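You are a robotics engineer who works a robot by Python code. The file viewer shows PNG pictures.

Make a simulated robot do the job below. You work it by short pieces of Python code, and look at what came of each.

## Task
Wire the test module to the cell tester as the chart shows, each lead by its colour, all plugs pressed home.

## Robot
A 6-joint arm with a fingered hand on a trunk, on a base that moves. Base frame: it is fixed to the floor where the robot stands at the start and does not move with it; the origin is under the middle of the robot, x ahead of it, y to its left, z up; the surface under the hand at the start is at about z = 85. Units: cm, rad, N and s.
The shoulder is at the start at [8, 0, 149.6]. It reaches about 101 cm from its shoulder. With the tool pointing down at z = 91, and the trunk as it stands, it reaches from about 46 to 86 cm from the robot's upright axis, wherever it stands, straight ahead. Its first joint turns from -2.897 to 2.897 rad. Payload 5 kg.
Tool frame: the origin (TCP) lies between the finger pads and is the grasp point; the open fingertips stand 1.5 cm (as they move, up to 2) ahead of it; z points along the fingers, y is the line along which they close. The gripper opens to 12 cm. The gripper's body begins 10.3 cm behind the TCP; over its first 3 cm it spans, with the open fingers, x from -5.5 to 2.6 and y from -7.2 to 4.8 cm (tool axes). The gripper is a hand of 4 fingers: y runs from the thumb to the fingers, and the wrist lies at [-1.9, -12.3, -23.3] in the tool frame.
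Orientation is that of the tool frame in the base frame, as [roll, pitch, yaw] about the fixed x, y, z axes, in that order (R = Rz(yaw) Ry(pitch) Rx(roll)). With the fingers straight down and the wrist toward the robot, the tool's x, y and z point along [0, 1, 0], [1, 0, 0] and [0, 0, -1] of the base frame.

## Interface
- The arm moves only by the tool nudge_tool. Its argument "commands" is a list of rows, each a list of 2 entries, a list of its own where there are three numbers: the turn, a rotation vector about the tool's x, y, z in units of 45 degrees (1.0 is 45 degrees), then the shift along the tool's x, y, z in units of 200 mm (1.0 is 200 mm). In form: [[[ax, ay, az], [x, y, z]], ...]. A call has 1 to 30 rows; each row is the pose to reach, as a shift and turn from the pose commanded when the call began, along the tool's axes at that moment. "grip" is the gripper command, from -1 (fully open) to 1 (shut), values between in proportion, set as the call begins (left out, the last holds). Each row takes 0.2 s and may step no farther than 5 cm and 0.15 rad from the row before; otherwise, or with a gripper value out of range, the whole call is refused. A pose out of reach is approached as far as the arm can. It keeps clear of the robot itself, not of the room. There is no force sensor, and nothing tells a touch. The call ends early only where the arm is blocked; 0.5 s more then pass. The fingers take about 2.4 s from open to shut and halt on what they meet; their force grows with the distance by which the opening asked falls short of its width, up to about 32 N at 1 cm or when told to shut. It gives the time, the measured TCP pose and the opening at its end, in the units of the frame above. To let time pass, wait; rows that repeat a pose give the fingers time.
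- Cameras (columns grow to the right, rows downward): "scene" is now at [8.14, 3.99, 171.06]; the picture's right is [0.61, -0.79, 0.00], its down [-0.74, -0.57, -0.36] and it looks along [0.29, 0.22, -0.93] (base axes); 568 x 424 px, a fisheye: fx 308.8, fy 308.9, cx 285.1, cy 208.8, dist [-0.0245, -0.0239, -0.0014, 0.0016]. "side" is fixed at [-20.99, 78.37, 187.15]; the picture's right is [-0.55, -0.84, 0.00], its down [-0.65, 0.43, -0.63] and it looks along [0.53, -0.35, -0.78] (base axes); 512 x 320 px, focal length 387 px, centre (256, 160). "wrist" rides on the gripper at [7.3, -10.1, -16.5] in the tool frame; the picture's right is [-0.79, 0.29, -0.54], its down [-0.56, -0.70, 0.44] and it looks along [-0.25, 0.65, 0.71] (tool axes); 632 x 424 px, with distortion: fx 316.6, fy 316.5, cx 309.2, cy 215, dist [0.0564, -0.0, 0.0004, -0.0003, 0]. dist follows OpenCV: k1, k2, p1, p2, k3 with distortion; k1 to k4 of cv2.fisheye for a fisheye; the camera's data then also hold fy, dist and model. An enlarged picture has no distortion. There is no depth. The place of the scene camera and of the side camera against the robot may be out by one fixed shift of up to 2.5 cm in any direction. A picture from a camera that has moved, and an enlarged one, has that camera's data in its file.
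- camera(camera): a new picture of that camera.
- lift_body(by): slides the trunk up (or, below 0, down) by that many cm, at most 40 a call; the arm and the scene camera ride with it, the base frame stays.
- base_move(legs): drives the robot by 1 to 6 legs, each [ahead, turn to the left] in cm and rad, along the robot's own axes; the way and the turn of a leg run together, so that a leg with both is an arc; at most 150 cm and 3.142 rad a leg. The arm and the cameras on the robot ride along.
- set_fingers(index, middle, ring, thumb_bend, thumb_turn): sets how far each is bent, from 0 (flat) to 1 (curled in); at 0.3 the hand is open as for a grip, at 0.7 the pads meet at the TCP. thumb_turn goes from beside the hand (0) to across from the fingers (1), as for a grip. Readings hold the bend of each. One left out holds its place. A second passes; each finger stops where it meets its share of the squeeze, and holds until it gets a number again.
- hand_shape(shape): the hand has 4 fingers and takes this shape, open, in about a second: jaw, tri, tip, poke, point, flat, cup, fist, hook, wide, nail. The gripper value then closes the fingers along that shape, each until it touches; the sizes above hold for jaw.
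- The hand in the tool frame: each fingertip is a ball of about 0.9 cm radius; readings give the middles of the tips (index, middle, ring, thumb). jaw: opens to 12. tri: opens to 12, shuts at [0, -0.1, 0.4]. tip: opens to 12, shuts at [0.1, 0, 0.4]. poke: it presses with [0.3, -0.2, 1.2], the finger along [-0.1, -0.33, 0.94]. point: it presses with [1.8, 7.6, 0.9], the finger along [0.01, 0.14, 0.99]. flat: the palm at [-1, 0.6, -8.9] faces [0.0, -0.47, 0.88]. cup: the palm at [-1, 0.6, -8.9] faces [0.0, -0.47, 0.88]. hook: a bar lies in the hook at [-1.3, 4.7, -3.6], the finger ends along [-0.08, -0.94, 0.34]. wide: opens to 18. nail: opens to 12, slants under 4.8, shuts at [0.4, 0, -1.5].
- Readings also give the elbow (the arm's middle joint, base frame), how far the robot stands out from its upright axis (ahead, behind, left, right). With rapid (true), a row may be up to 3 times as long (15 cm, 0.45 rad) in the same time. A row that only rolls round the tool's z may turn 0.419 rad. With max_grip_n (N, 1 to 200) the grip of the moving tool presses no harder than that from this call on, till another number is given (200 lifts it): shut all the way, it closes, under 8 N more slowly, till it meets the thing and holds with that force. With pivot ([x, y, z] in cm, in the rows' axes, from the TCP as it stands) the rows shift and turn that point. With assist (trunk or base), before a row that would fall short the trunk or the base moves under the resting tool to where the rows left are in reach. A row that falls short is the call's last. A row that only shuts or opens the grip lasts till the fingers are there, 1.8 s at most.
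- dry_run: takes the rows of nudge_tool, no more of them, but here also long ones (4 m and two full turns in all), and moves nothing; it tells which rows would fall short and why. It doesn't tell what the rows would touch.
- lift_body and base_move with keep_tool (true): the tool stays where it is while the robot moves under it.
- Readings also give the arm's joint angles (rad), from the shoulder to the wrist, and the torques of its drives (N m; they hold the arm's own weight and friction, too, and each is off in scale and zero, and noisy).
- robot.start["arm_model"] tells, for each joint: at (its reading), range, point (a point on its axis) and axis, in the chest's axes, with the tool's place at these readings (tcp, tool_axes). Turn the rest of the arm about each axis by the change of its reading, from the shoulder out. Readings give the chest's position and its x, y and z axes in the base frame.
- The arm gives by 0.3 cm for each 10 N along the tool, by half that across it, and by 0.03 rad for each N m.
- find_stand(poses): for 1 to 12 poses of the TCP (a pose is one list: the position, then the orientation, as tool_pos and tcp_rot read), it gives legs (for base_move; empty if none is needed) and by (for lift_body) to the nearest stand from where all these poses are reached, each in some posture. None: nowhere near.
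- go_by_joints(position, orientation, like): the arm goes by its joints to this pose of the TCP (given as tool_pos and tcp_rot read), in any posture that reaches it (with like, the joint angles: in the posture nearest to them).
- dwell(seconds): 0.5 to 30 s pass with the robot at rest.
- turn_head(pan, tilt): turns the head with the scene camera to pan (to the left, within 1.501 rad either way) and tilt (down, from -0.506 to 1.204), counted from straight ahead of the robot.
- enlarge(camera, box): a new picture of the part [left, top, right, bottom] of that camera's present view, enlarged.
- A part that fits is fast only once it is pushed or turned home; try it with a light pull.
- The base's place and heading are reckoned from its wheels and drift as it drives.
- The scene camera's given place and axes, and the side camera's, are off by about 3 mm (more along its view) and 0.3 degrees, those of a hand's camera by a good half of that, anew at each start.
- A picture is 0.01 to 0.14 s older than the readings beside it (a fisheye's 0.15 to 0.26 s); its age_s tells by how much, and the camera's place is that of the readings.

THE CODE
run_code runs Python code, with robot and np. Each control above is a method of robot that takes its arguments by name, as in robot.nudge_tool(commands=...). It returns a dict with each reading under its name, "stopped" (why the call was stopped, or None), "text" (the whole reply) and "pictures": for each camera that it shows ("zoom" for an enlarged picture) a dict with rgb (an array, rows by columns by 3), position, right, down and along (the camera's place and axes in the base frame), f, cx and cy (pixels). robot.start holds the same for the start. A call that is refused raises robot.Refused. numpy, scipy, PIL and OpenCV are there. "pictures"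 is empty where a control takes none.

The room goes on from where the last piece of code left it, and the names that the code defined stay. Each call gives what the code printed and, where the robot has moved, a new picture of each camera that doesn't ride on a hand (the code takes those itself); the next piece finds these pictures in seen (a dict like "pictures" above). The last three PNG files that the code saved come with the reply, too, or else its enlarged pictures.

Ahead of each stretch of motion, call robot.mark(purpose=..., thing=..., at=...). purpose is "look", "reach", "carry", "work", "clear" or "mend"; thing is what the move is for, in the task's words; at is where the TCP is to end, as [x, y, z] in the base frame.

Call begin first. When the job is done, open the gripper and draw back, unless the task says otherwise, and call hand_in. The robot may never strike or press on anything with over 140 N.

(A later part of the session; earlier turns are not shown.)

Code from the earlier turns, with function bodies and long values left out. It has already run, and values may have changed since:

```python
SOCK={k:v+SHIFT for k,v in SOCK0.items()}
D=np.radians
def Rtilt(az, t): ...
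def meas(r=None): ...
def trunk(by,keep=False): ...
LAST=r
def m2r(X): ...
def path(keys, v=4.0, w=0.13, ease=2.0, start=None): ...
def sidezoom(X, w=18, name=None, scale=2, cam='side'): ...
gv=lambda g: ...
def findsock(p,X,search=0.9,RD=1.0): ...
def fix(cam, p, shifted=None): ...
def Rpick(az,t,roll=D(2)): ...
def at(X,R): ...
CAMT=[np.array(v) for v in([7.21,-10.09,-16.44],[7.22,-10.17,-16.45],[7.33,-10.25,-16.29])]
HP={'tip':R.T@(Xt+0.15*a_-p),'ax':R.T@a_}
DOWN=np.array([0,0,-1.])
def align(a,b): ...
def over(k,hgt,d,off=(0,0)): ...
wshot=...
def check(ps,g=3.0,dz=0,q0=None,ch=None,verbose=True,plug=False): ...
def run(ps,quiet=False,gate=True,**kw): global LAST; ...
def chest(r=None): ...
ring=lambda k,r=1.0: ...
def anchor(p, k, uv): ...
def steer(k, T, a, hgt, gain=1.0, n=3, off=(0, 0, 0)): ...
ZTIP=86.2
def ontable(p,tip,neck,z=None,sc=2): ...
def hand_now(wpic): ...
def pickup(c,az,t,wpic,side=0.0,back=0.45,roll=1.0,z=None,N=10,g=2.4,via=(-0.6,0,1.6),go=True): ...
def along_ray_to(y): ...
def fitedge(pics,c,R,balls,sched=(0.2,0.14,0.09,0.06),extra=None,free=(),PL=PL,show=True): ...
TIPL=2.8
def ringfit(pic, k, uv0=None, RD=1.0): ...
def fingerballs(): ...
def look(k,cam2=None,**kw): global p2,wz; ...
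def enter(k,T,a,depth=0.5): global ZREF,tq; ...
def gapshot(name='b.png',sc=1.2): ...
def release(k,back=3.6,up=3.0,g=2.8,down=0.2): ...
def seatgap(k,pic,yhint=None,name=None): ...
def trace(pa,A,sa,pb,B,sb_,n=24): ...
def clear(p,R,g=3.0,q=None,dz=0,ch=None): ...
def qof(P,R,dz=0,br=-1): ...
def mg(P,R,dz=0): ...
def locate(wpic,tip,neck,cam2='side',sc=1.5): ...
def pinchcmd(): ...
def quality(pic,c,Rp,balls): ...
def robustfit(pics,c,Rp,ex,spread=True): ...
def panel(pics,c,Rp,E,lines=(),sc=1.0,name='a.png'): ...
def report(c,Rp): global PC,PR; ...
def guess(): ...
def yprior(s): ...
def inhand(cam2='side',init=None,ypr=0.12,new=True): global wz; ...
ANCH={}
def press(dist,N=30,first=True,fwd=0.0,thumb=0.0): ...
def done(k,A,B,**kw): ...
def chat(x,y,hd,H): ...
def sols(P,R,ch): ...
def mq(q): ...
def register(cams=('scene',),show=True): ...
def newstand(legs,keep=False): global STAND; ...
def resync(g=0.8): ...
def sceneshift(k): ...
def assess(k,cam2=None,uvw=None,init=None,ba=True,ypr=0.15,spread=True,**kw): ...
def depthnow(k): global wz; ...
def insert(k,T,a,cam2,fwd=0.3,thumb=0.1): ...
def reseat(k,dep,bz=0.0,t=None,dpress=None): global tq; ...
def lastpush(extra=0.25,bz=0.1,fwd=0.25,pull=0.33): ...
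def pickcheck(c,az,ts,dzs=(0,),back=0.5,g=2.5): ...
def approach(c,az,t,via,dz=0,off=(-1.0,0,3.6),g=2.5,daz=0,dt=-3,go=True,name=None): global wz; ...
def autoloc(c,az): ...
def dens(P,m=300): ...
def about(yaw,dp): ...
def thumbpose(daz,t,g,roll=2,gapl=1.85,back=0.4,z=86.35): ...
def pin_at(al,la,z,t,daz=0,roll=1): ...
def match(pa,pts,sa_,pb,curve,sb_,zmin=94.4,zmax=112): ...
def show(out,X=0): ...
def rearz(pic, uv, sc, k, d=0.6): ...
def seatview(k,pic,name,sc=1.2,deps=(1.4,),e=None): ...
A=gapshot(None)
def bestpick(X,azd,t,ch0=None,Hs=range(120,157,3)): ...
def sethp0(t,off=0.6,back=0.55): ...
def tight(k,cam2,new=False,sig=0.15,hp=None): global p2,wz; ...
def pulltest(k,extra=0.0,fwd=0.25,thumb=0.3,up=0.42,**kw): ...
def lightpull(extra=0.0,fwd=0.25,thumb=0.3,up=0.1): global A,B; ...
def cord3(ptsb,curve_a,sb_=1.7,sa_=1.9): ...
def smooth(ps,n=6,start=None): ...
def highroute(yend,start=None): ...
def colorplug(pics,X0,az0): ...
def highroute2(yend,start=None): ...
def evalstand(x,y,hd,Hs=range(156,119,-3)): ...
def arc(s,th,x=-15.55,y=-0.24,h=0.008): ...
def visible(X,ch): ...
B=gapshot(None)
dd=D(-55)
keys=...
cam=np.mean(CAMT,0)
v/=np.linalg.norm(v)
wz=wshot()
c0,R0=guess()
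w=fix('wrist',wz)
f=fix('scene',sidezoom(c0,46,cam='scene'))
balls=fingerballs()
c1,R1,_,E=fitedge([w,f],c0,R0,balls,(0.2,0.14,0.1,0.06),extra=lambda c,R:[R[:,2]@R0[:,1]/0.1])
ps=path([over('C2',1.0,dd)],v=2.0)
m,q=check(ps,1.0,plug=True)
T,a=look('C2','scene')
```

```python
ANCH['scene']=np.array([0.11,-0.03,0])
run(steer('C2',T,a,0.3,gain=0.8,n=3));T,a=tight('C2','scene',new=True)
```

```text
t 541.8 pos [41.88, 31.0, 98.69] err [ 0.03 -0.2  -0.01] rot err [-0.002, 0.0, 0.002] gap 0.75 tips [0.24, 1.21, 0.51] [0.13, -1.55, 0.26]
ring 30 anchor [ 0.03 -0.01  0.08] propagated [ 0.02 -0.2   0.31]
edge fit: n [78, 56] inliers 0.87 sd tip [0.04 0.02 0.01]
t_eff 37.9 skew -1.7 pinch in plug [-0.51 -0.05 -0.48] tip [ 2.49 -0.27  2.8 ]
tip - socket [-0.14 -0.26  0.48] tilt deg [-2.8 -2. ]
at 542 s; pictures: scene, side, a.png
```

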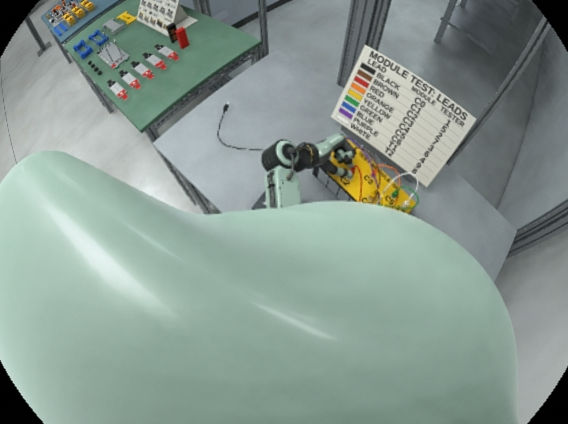

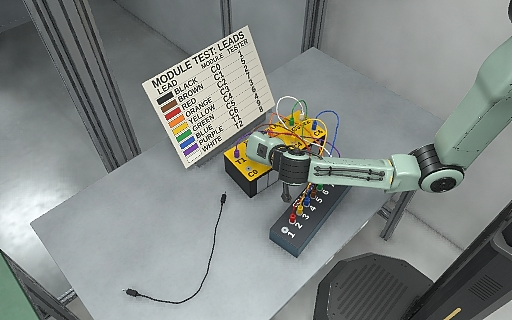

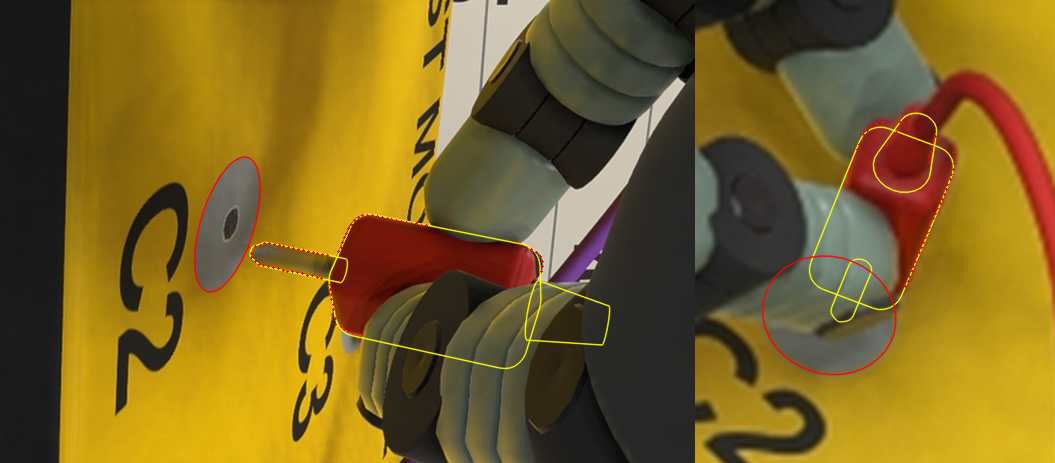

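```python
wz=wshot();p2=sidezoom(m2r(SOCK['C2']+[0,0,2.0]),46,cam='scene')
w=fix('wrist',wz);uv,s=ringfit(w,'C2');w,e=anchor(w,'C2',uv);f=fix('scene',p2);f['position']=f['position']+ANCH['scene'];balls=fingerballs()
c0,R0=guess();res=[]
for dc in ([0,0,0],[.1,.1,0],[.15,.05,0],[.05,.15,0]):
  for tl in (0,1):
    Rr=R0 if tl==0 else align(R0[:,0],DOWN)@R0
    c1,R1,_,E=fitedge([w,f],c0+dc,Rr,balls,(0.16,0.11,0.08,0.06),extra=lambda c,R:[R[:,2]@R0[:,1]/0.1],show=False)
    q=(quality(w,c1,R1,balls),quality(f,c1,R1,balls));res.append((sum(q),c1,R1,E));print(q,c1+TIPL*R1[:,0]-m2r(SOCK['C2']),np.degrees(R1[:2,0]).round(1))
_,c1,R1,E=max(res,key=lambda x:x[0]);report(c1,R1);a=R1[:,0];T=c1+TIPL*a;panel([w,f],c1,R1,E,[ring('C2')],1.3)
```

```text
(np.int64(65), np.int64(37)) [-0.16 -0.24  0.48] [-3.  -1.8]
(np.int64(61), np.int64(30)) [-0.12 -0.26  0.47] [-3.2 -2. ]
(np.int64(60), np.int64(27)) [-0.12 -0.27  0.47] [-3.1 -2.2]
(np.int64(61), np.int64(25)) [-0.11 -0.27  0.47] [-2.9 -2.2]
(np.int64(63), np.int64(37)) [-0.15 -0.25  0.48] [-3. -2.]
(np.int64(60), np.int64(24)) [-0.1  -0.28  0.47] [-2.9 -2.2]
(np.int64(60), np.int64(25)) [-0.1  -0.28  0.47] [-2.9 -2.2]
(np.int64(64), np.int64(39)) [-0.13 -0.26  0.48] [-2.6 -2. ]
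t_eff 38.0 skew -1.5 pinch in plug [-0.51 -0.04 -0.48] tip [ 2.49 -0.27  2.8 ]
at 542 s; pictures: a.png
```

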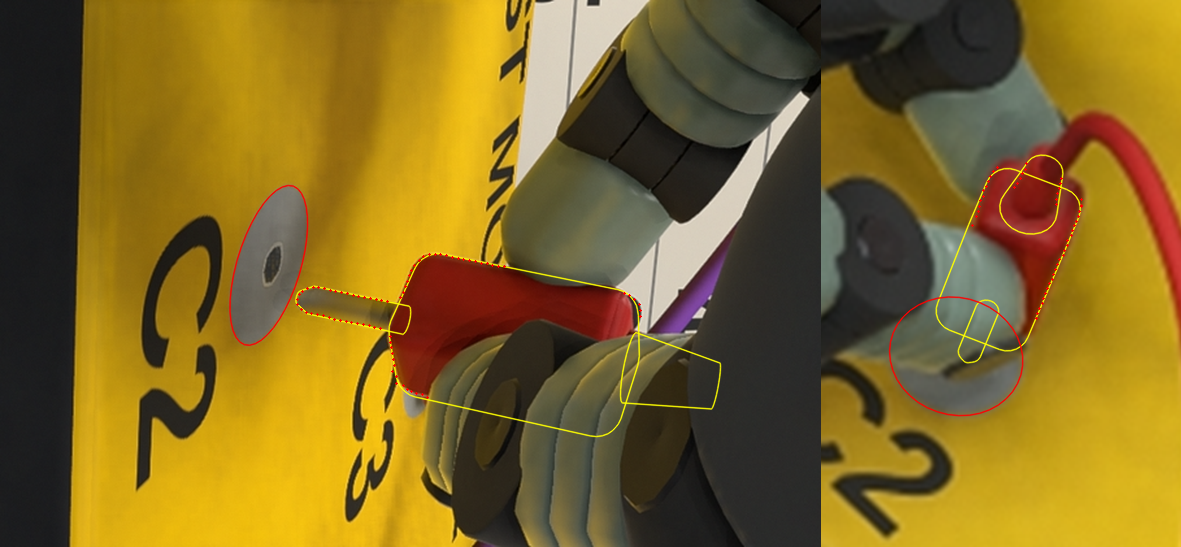

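```python
T2=T+[0.03,0.05,-0.03]
run(steer('C2',T2,a,0.28,gain=0.5,n=2));T,a=tight('C2','scene',new=True)
```

```text
t 542.4 pos [41.85, 31.25, 98.52] err [-0.01 -0.1  -0.02] rot err [0.0, 0.008, -0.0] gap 0.75 tips [0.24, 1.21, 0.51] [0.13, -1.55, 0.26]
ring 29 anchor [ 0.11  0.24 -0.01] propagated [-0.11  0.06  0.3 ]
edge fit: n [75, 54] inliers 0.95 sd tip [0.04 0.02 0.01]
t_eff 38.6 skew -1.3 pinch in plug [-0.54 -0.11 -0.61] tip [ 2.41 -0.21  2.95]
tip - socket [ 0.04 -0.04  0.26] tilt deg [-1.3 -1.2]
at 542 s; pictures: scene, side, a.png
```

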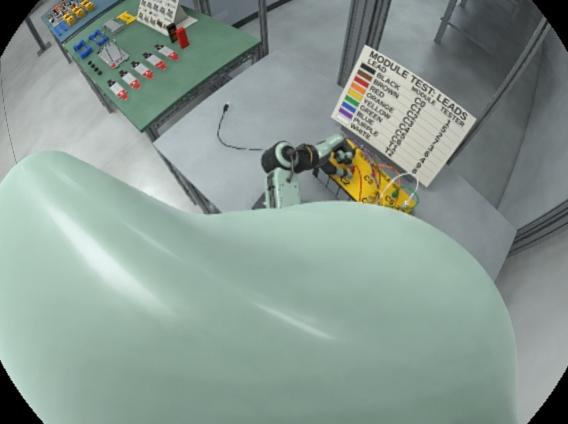

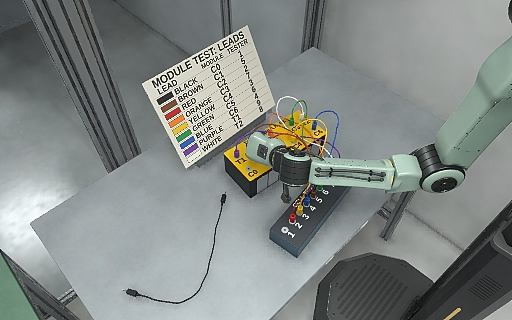

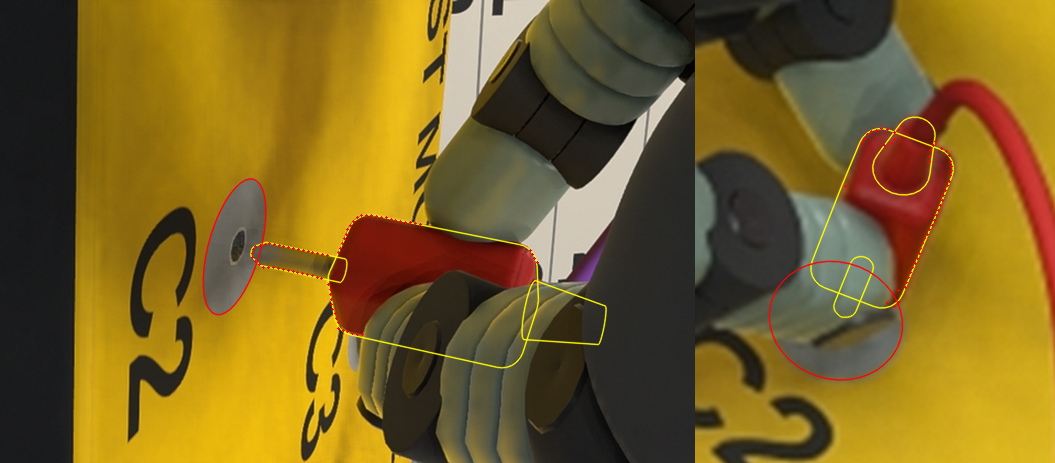

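```python
enter('C2',T,a,0.56);gapshot('b.png',1.0);depthnow('C2')
```

```text
t 544.1 pos [41.6, 31.44, 97.77] err [-0.17  0.11  0.05] rot err [0.003, -0.001, -0.0] gap 0.73 tips [0.24, 1.21, 0.51] [0.13, -1.55, 0.26]
force [1.61 0.36 2.28]
depth 0.40 tilt [ 0.5 -1.5] q 58 ring 29
at 544 s; pictures: scene, side, b.png
```

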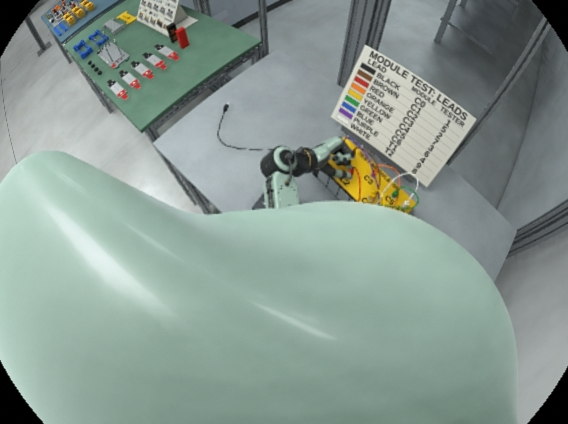

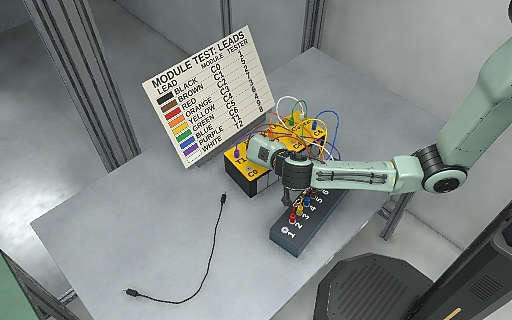

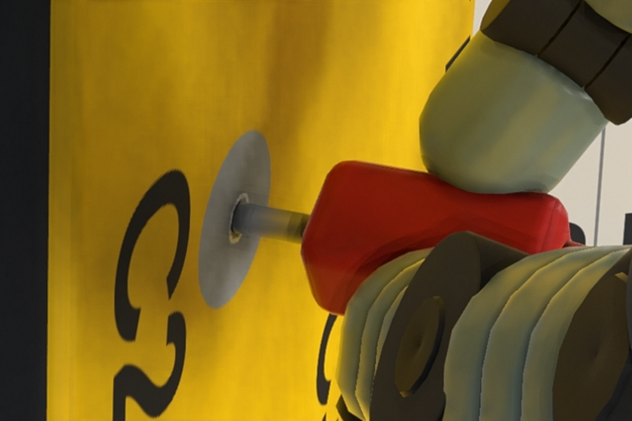

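```python
press(2.25,fwd=0.25,thumb=0.45);gapshot('b.png',1.2);depthnow('C2')
```

```text
t 546.0 pos [41.47, 31.12, 96.35] err [-0.08  0.26  0.88] rot err [0.01, -0.017, 0.003] gap 0.64 tips [0.24, 1.21, 0.51] [-0.15, -1.34, 0.2]
force [ 3.8   3.81 21.03]
depth 1.41 tilt [0.7 0.3] q 33 ring 14
at 546 s; pictures: scene, side, b.png
```

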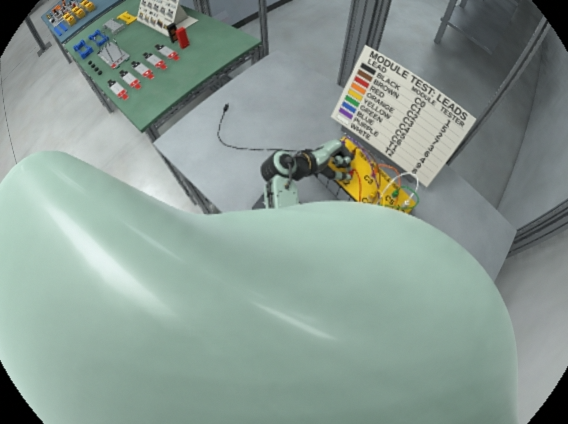

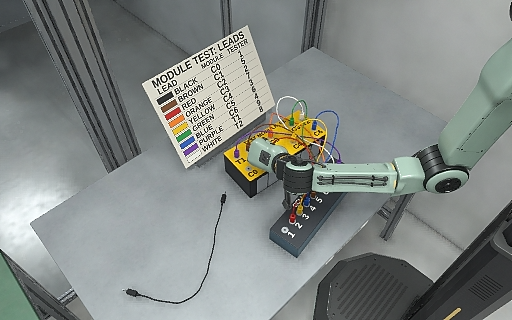

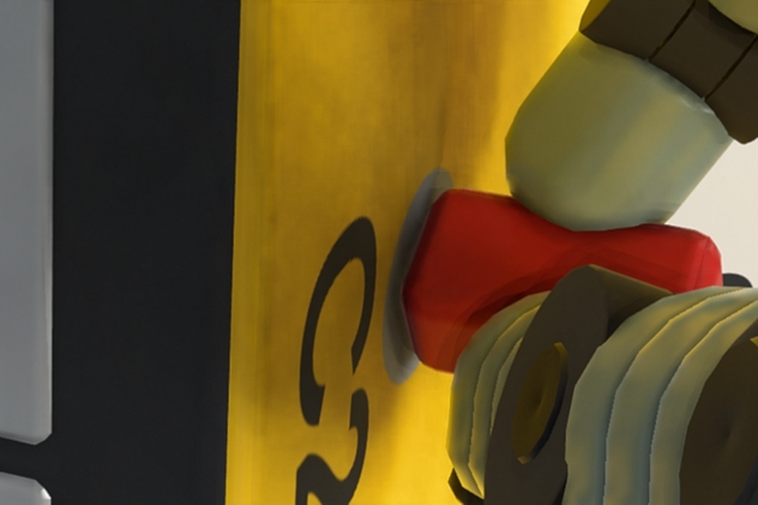

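```python
lightpull(0.0,fwd=0.25,thumb=0.35,up=0.3)
```

```text
t 547.1 pos [41.62, 31.21, 96.57] err [-0.07 -0.06 -0.08] rot err [0.004, -0.0, 0.001] gap 0.64 tips [0.24, 1.21, 0.51] [-0.16, -1.34, 0.35]
force [0.49 0.71 0.47]
t 547.6 pos [41.63, 31.2, 96.61] err [-0.06 -0.07 -0.2 ] rot err [0.002, 0.001, 0.001] gap 0.64 tips [0.24, 1.21, 0.51] [-0.16, -1.34, 0.35]
force [ 0.11  0.97 -4.09]
tool rose 0.26
at 548 s; pictures: scene, side, b.png
```

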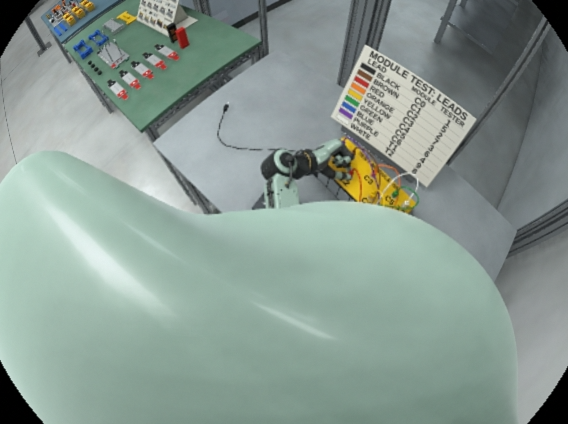

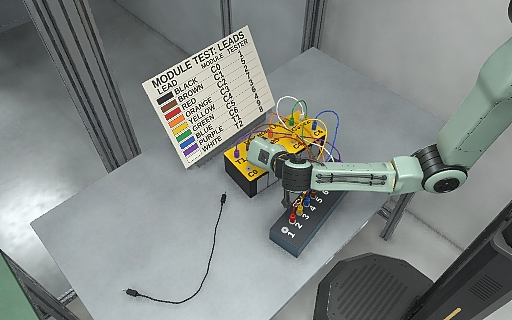

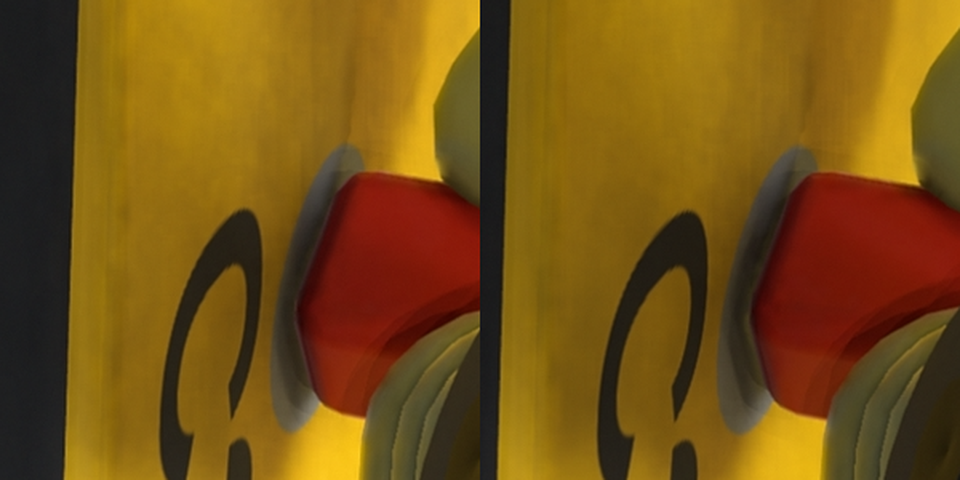

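```python
done('C2',A,B,down=0.45)
pB=sidezoom(np.array([29.5,84,85.6]),30,'b.png',cam='side');_=sidezoom(m2r(SOCK['C2']+[-4,0,2]),60,'c.png',cam='scene')
```

```text
t 549.3 pos [39.37, 34.07, 99.47] err [-0.21 -0.12  0.11] rot err [0.003, -0.0, 0.001] gap 2.64 tips [0.15, 2.38, 0.49] [-0.02, -2.32, 0.43]
C2 gap 0.043 good pts 81 ring score 21 tilt [-0.8 -0.3]
at 549 s; pictures: scene, side, a.png, b.png, c.png
```

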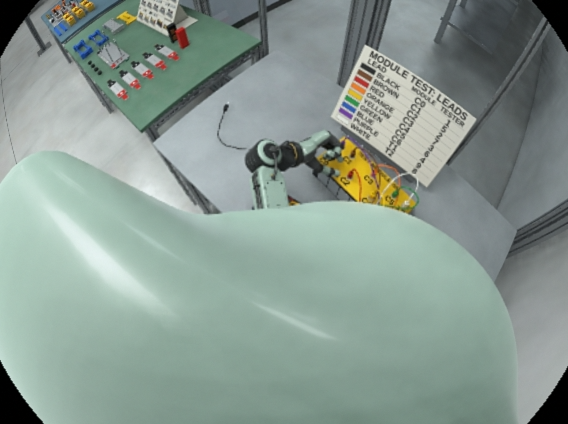

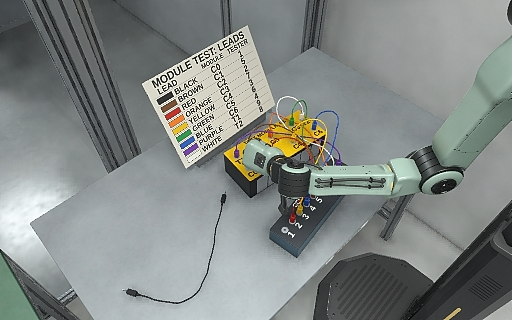

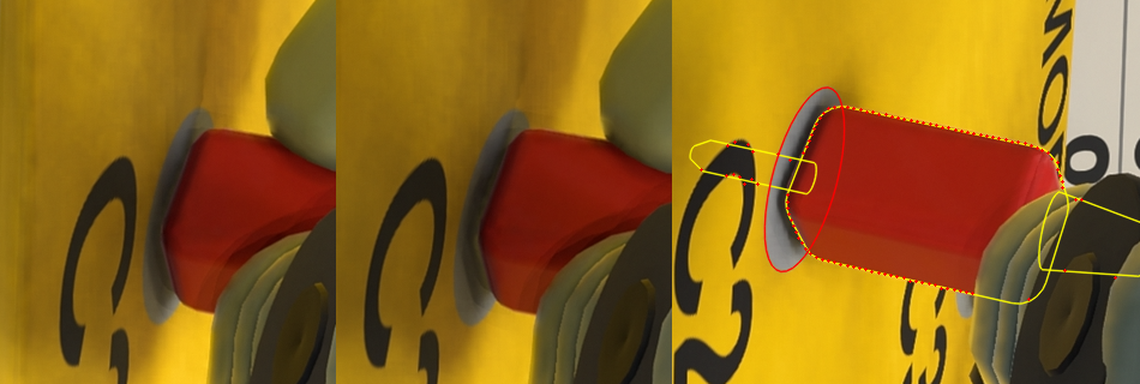

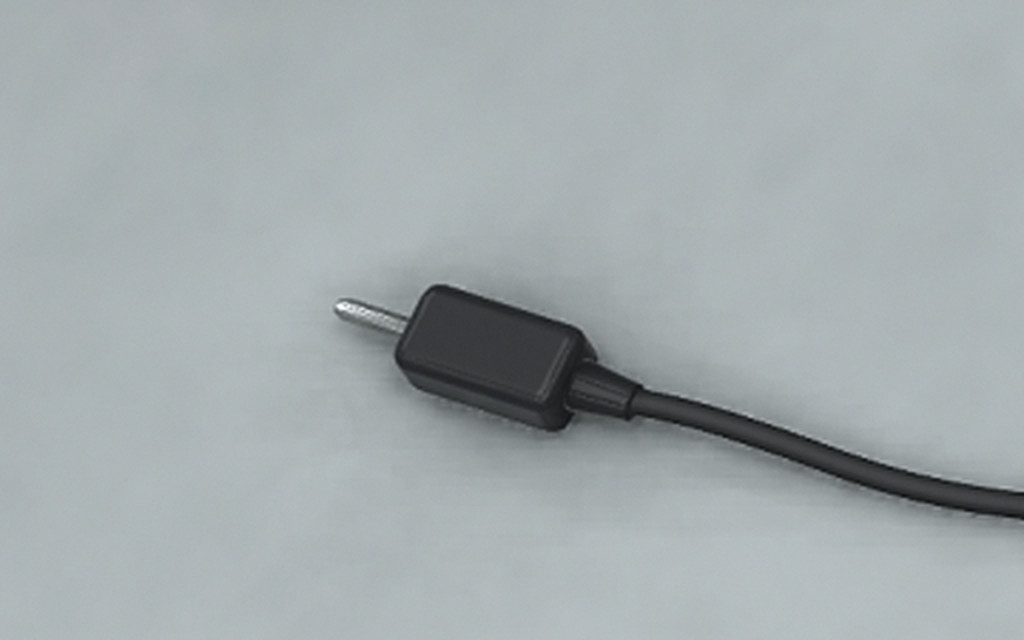

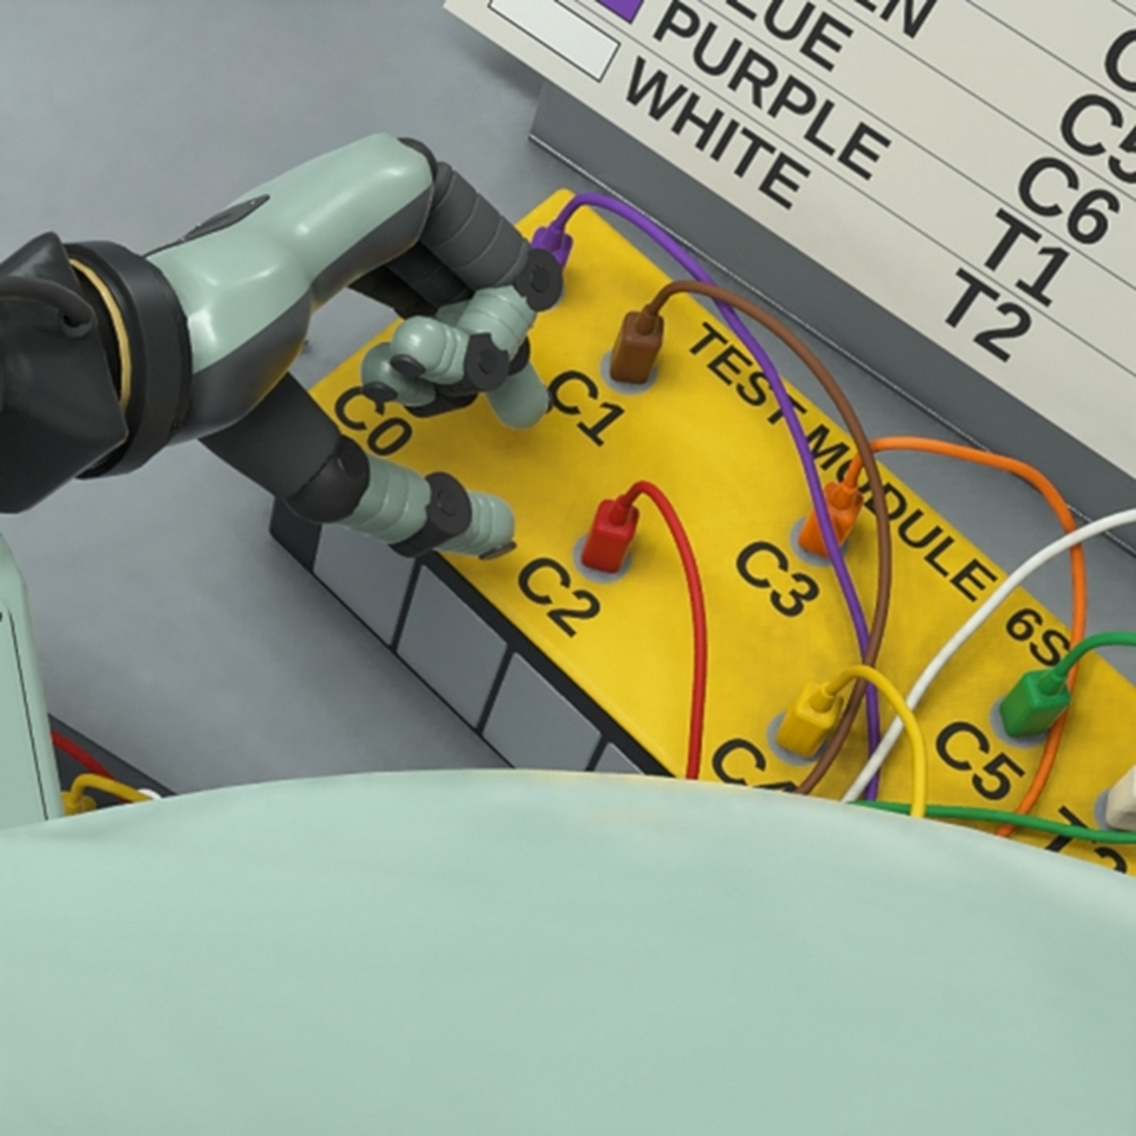

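```python
resync()
cKB,azKB=ontable(fix('side',pB),(335,306),(636,402))
PB=at(np.r_[cKB[:2]-0.6*np.array([np.cos(azKB),np.sin(azKB)]),ZTIP],Rpick(azKB,D(40),D(2)))
c_,C_=chest()
for s,th in [(7,1.0),(8,1.0),(9,1.0),(9,1.1),(11,1.0),(11,0.8)]:
    st=arc(s,th,c_[0],c_[1],0.221);o=[]
    for H in (126,130,134,138):
        ch=chat(*st,H);qq=[q for q in sols(*PB,ch) if q[5]<0]
        if qq: o.append((H,round(float(mq(qq[0])),2),qq[0].round(2).tolist() if H==130 else '',{k:round(float(v[0]),1) for k,v in clear(*PB,2.5,qq[0],0,ch).items() if v[0]<9 and k!='table'}))
    print(s,th,np.round(st,2),o)
keys=[(np.array([36.5,39,103.5]),Rtilt(D(122),D(-46))),(np.array([31,54,110]),Rtilt(D(95),D(-5))),at([26,73,112],Rtilt(D(50),D(35)))]
ps=path(keys,v=4.5,w=0.14);m,q=check(ps,2.6)
```

```text
centre [29.19 83.88 85.58] az 40.0 len 5.19
7 1.0 [-1.62  7.94  1.22] [(126, 0.29, '', {'tester': 8.6}), (130, 0.37, [-0.25, 0.86, 0.0, 0.71, -0.94, -1.64, 2.54], {}), (134, 0.24, '', {})]
8 1.0 [-0.9   8.57  1.22] [(126, 0.27, '', {'tester': 7.8}), (130, 0.34, [-0.26, 0.83, 0.0, 0.78, -0.94, -1.67, 2.52], {}), (134, 0.34, '', {})]
9 1.0 [-0.18  9.21  1.22] [(126, 0.25, '', {'tester': 7.0}), (130, 0.31, [-0.27, 0.8, 0.0, 0.83, -0.94, -1.69, 2.5], {}), (134, 0.39, '', {}), (138, 0.1, '', {})]
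9 1.1 [-0.53  9.47  1.32] [(126, 0.25, '', {'tester': 7.1}), (130, 0.32, [-0.16, 0.78, 0.0, 0.87, -0.94, -1.69, 2.48], {}), (134, 0.4, '', {}), (138, 0.2, '', {})]
11 1.0 [ 1.26 10.47  1.22] [(126, 0.2, '', {'tester': 5.7}), (130, 0.27, [-0.29, 0.75, 0.0, 0.93, -0.95, -1.74, 2.48], {'tester': 8.3}), (134, 0.34, '', {}), (138, 0.29, '', {})]
11 0.8 [2.05 9.74 1.02] [(126, 0.2, '', {'tester': 6.0}), (130, 0.27, [-0.53, 0.8, 0.0, 0.84, -0.94, -1.74, 2.54], {}), (134, 0.35, '', {}), (138, 0.11, '', {})]
18 rows; margin (0.18, 5.0, 7.0) elbow x 11.9 max dq 0.20 q end [-1.26  0.73  0.    1.04 -0.86 -1.68  2.25] {'module': (4.4, 'index0', 0), 'plugs': (3.8, 'thumb0/C2', 0), 'cord': (5.7, 'index0/brown', 0)}
at 549 s; pictures: none, as the robot has not moved
```

```python
COL='black'
keys=[(np.array([36.5,39,103.5]),Rtilt(D(122),D(-46))),(np.array([31.5,55,111]),Rtilt(D(92),D(-3))),at([26.5,74.5,114],Rtilt(D(46),D(37)))]
ps=path(keys,v=4.5,w=0.14);m,q=check(ps,2.6)
if m>0.1:
    robot.mark(purpose='reach',thing='black lead, far plug',at=(cKB+[0,0,1]).tolist())
    run(ps,grip=gv(2.5))
    newstand([[8,1.0]],keep=True)
    p,R=meas();q=np.array(LAST['joint angles']);print({k:(round(float(v[0]),1),v[1]) for k,v in clear(p-[0,0,22],R,2.5,q,-22).items() if v[0]<12})
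```

```text
18 rows; margin (0.17, 5.0, 7.0) elbow x 11.9 max dq 0.21 q end [-1.27  0.82  0.    0.92 -0.89 -1.69  2.34] {'module': (4.4, 'index0', 0), 'plugs': (3.9, 'index0/C2', 0), 'cord': (5.8, 'index0/brown', 0)}
t 553.6 pos [26.41, 74.35, 114.07] err [ 0.07  0.08 -0.25] rot err [0.001, -0.004, -0.002] gap 2.39 tips [0.17, 2.25, 0.5] [-0.08, -2.26, 0.37]
t 562.2 stopped None pos [27.52, 73.99, 114.23] rot [-3.141, -0.641, 0.793] gap 2.39 q [-0.257, 0.51, 0.0, 1.489, -0.92, -1.841, 2.128] chest [-0.76, 8.69, 154.77] base [-0.74, 8.65, 1.21]
{'tester': (4.9, 'arm'), 'table': (6.1, 'index0'), 'plugs': (9.1, 'arm/2')}
at 562 s; pictures: scene, side
```

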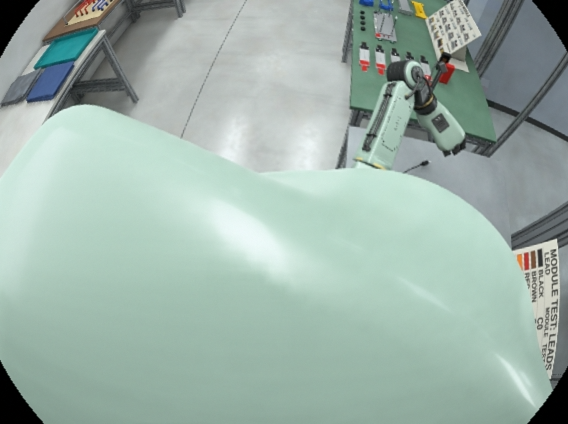

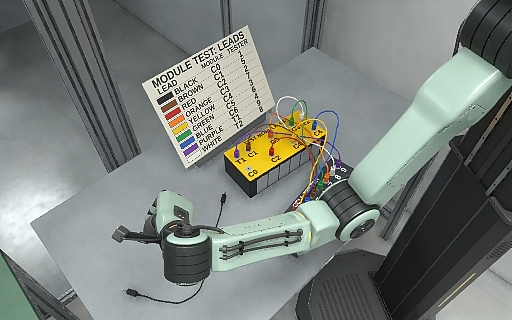

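```python
resync()
c,az=approach(cKB,azKB,D(40),[],dz=-22,off=(-1,0.6,3.6),name='black lead, far plug')
```

```text
5 rows; margin (0.17, 5.0, 0.0) elbow x 31.1 max dq 0.22 q end [-0.28  0.85  0.    0.78 -0.89 -1.7   2.49] {}
lowered {'table': (3.4, 'index0')}
t 563.7 pos [27.73, 83.6, 111.5] err [-0.12  0.11  0.01] rot err [-0.003, 0.003, 0.001] gap 2.39 tips [0.17, 2.25, 0.5] [-0.08, -2.26, 0.37]
t 566.7 stopped None pos [27.75, 83.52, 89.54] rot [3.12, -0.64, 0.713] gap 2.39 q [-0.276, 0.853, 0.0, 0.761, -0.89, -1.695, 2.494] chest [-0.72, 8.59, 133.03] base [-0.74, 8.65, 1.21]
plug at [29.43 83.94 85.57] az 38.0 q 80 moved [ 0.24  0.05 -0.  ]
at 567 s; pictures: scene, side, a.png
```

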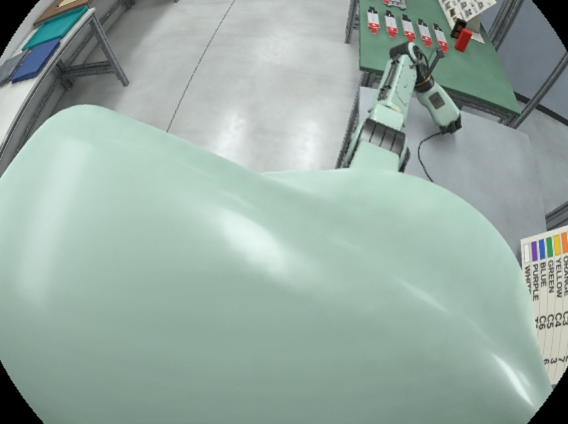

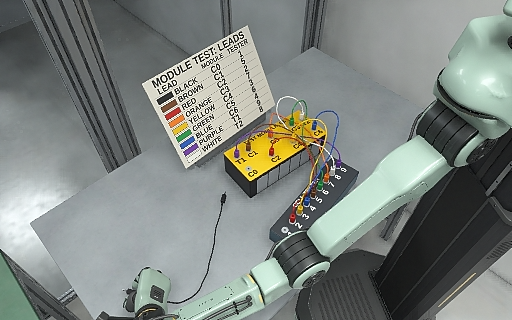

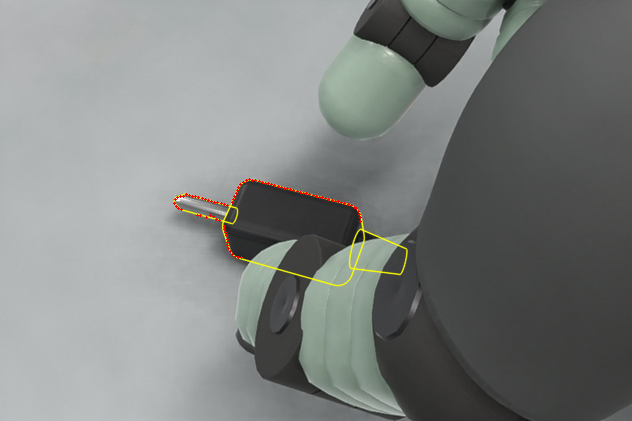

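```python
pickup(c,az+D(1),D(41),wz,back=0.6,roll=1.5,z=86.05,N=12,g=2.5)
sethp0(41);inhand(None);along_ray_to(-0.25)
```

```text
5 rows; margin (0.32, 5.0, 0.0) elbow x 39.3 max dq 0.06 q end [-0.28  0.86  0.    0.61 -0.94 -1.6   2.65] {'table': (0.3, 'thumb0', 4)}
t 568.0 pos [28.77, 83.41, 86.54] err [-0.07  0.05  0.15] rot err [0.01, -0.006, 0.003] gap 2.39 tips [0.17, 2.25, 0.5] [0.12, -2.23, 0.43]
tips [[30.55, 81.95, 86.33], [27.66, 85.37, 86.25]] aim [28.97 83.56 86.05]
t 569.5 pos [28.77, 83.4, 86.43] err [-0.07  0.04  0.04] rot err [0.009, -0.005, -0.0] gap 0.93 tips [0.26, 1.34, 0.56] [0.21, -1.42, 0.32]
edge fit: n [61] inliers 0.92 sd tip [0.1  0.02 0.13]
centre [29.51 83.93 85.48] elev -0.4
t_eff 41.9 skew -2.5 pinch in plug [-0.44 -0.09 -0.77] tip [ 2.14 -0.09  3.18]
tip [ 2.28 -0.37  2.64]
at 570 s; pictures: scene, side, a.png
```

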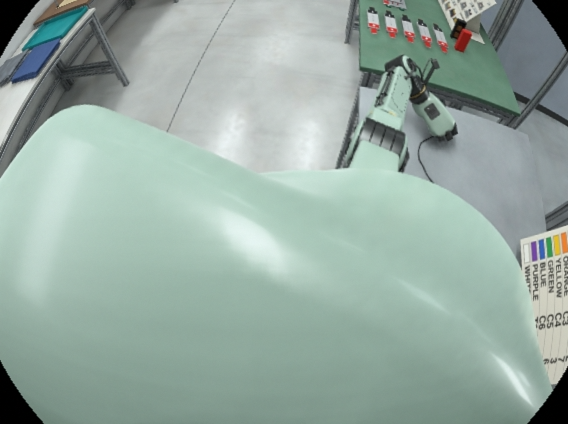

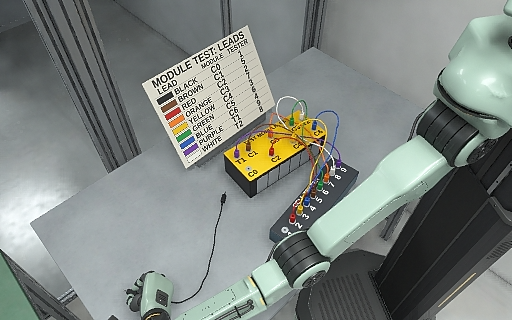

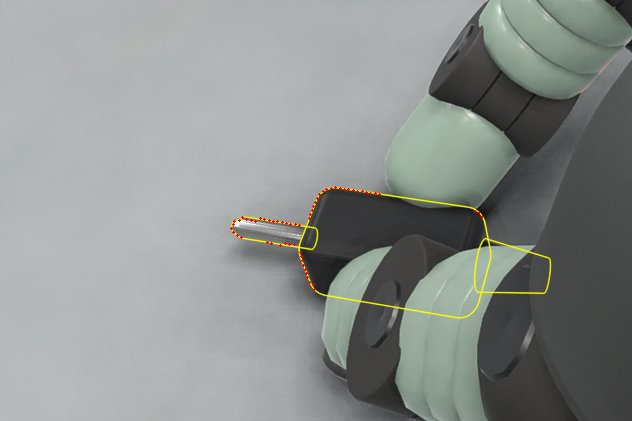

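```python
robot.mark(purpose='carry',thing='black plug to tester socket 1',at=over('1',0.3,D(-49))[0].tolist())
trunk(22);resync()
keys=[at([29,81,113],Rtilt(D(70),D(32))),at([30,78,118],Rtilt(D(130),D(0))),at([31.5,77.5,123.5],Rtilt(D(158),D(-50)))]
p1=path(keys,v=4.0,w=0.13,ease=2);p2=path([at([32.5,78,128.3],Rtilt(D(160),D(-52)))],v=1.0,start=p1[-1],ease=1.0)
ps=p1[:-1]+p2
m,q=check(ps,1.0,plug=True)
ch=chat(-6.7,3.6,0.221,155);qq=[q for q in sols(*ps[-1],ch) if q[5]<0][0];print(qq,mq(qq))
```

```text
t 572.6 stopped None pos [28.82, 83.41, 108.17] rot [3.109, -0.722, 0.704] gap 0.91 q [-0.276, 0.852, 0.0, 0.637, -0.941, -1.6, 2.644] chest [-0.79, 8.55, 154.57] base [-0.74, 8.65, 1.21]
29 rows; margin (0.34, 5.0, 16.0) elbow x 31.3 max dq 0.22 q end [-0.19  0.69  0.    1.58 -0.81 -1.52 -0.44] {}
[-1.19  0.95  0.    1.04 -0.85 -1.33 -0.22] 0.6697926781437527
at 573 s; pictures: scene, side
```

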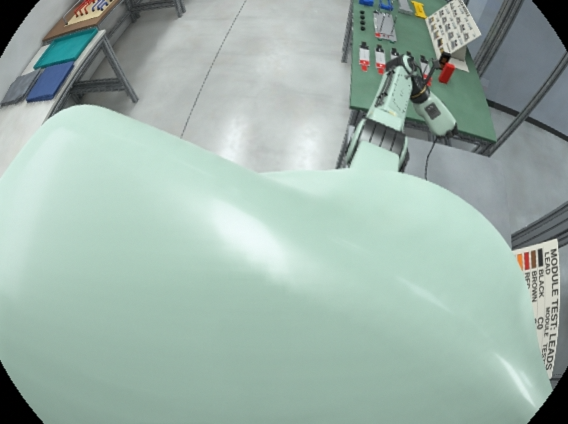

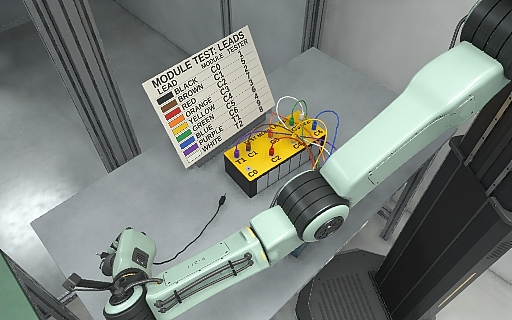

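```python
run(ps,grip=1,max_grip_n=18)
newstand([[-8,-1.0]],keep=True);resync()
f=fix('scene',sidezoom(m2r([30,37,92]),66,None,cam='scene'))
for k in ('C0','1'):
    X,s=findsock(f,m2r(SOCK[k]),1.3);print(k,X-m2r(SOCK[k]),s)
pa=sidezoom(np.array([36,70,90.]),60,'a.png',cam='side');pc=sidezoom(np.array([35,72,103.]),60,'c.png',cam='scene')
```

```text
t 579.6 pos [32.07, 78.04, 128.67] err [-0.15 -0.11  0.09] rot err [0.005, -0.002, -0.005] gap 0.91 tips [0.19, 1.3, 0.53] [0.21, -1.47, 0.38]
t 588.4 stopped None pos [30.74, 78.52, 128.53] rot [-3.141, 0.909, 2.802] gap 1.03 q [-1.208, 0.956, 0.0, 1.028, -0.859, -1.344, -0.211] chest [-6.72, 3.4, 154.61] base [-6.6, 3.46, 0.223]
C0 [-0.1   0.09  0.  ] 0.9511797428131104
1 [-0.06  0.08  0.  ] 0.5059627890586853
at 590 s; pictures: scene, side, a.png, c.png
```

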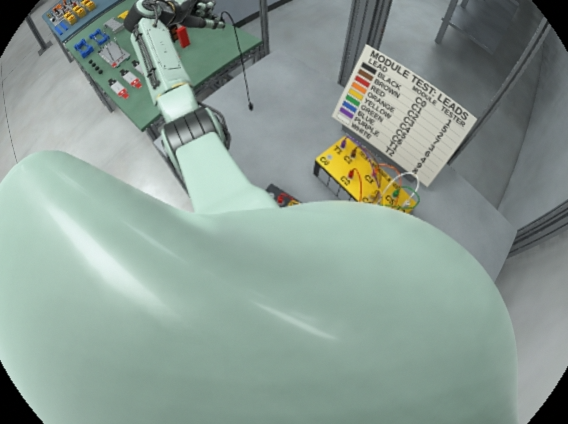

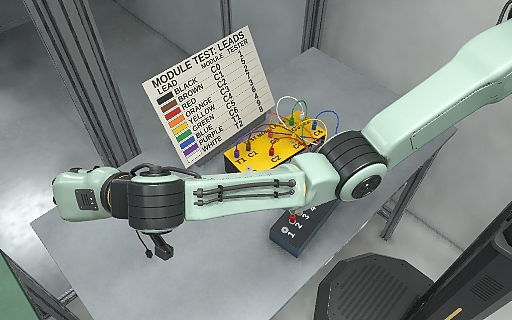

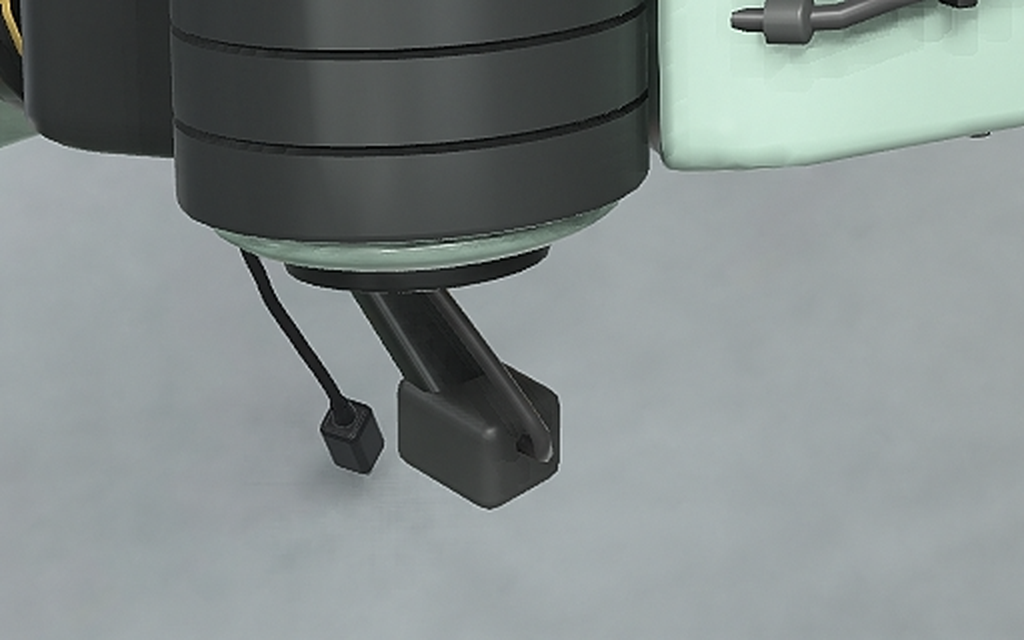

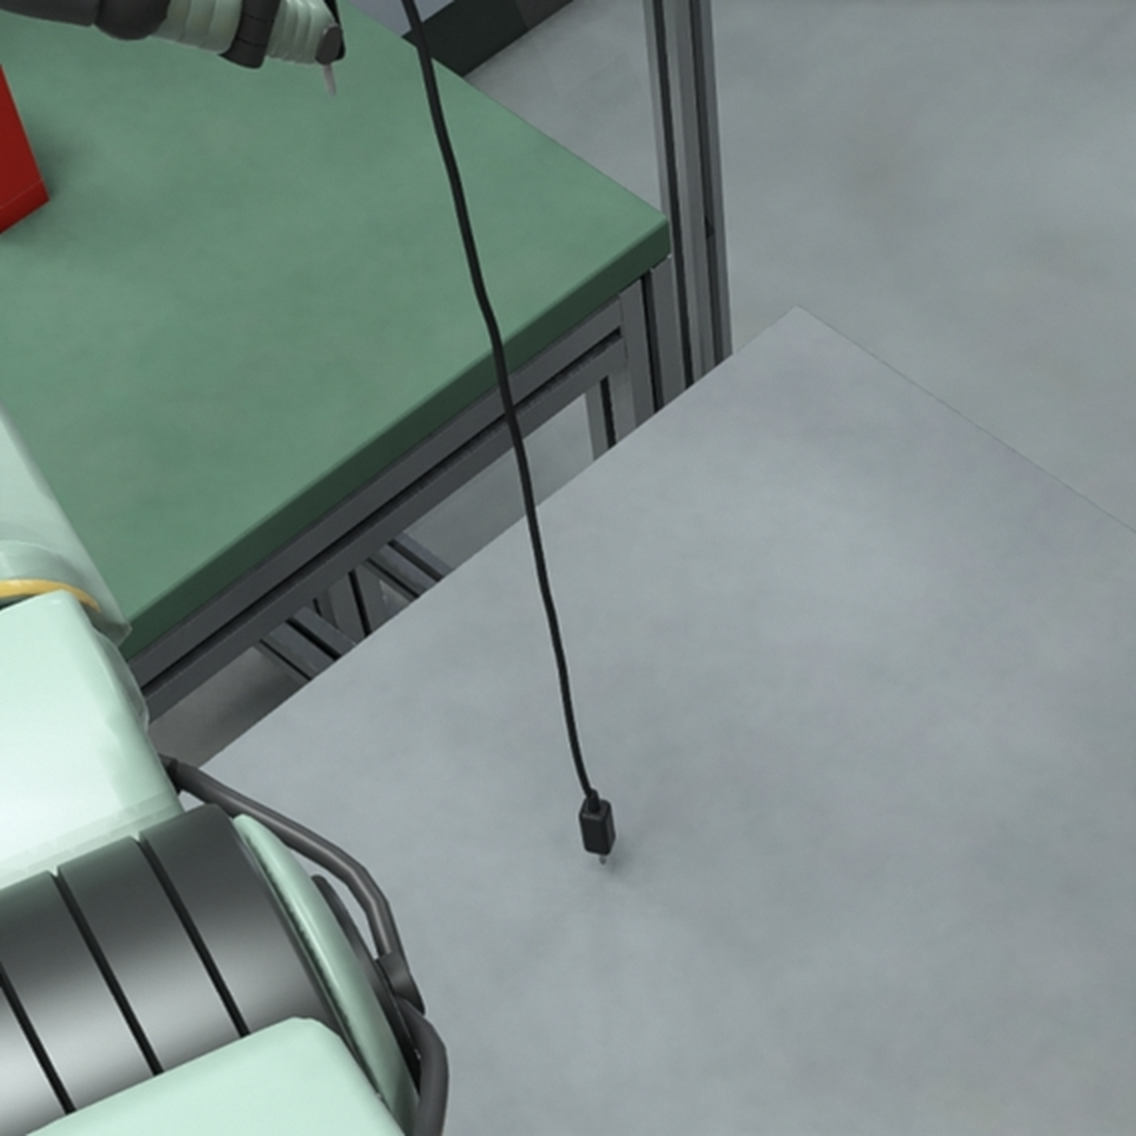

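```python
pa=sidezoom(np.array([36,75,88.]),40,'b.png',cam='side');pc=sidezoom(np.array([36,75,88.]),30,'c.png',cam='scene')
ANCH['scene']=np.array([0.1,-0.07,0]);along_ray_to(-0.12)
inhand('scene')
```

```text
tip [ 2.21 -0.24  2.88]
edge fit: n [77, 87] inliers 0.88 sd tip [0.01 0.01 0.01]
centre [ 31.21  78.09 127.64] elev -89.0
t_eff 37.2 skew 0.7 pinch in plug [-0.45  0.15 -0.36] tip [ 2.57 -0.21  2.7 ]
at 591 s; pictures: b.png, c.png, a.png
```

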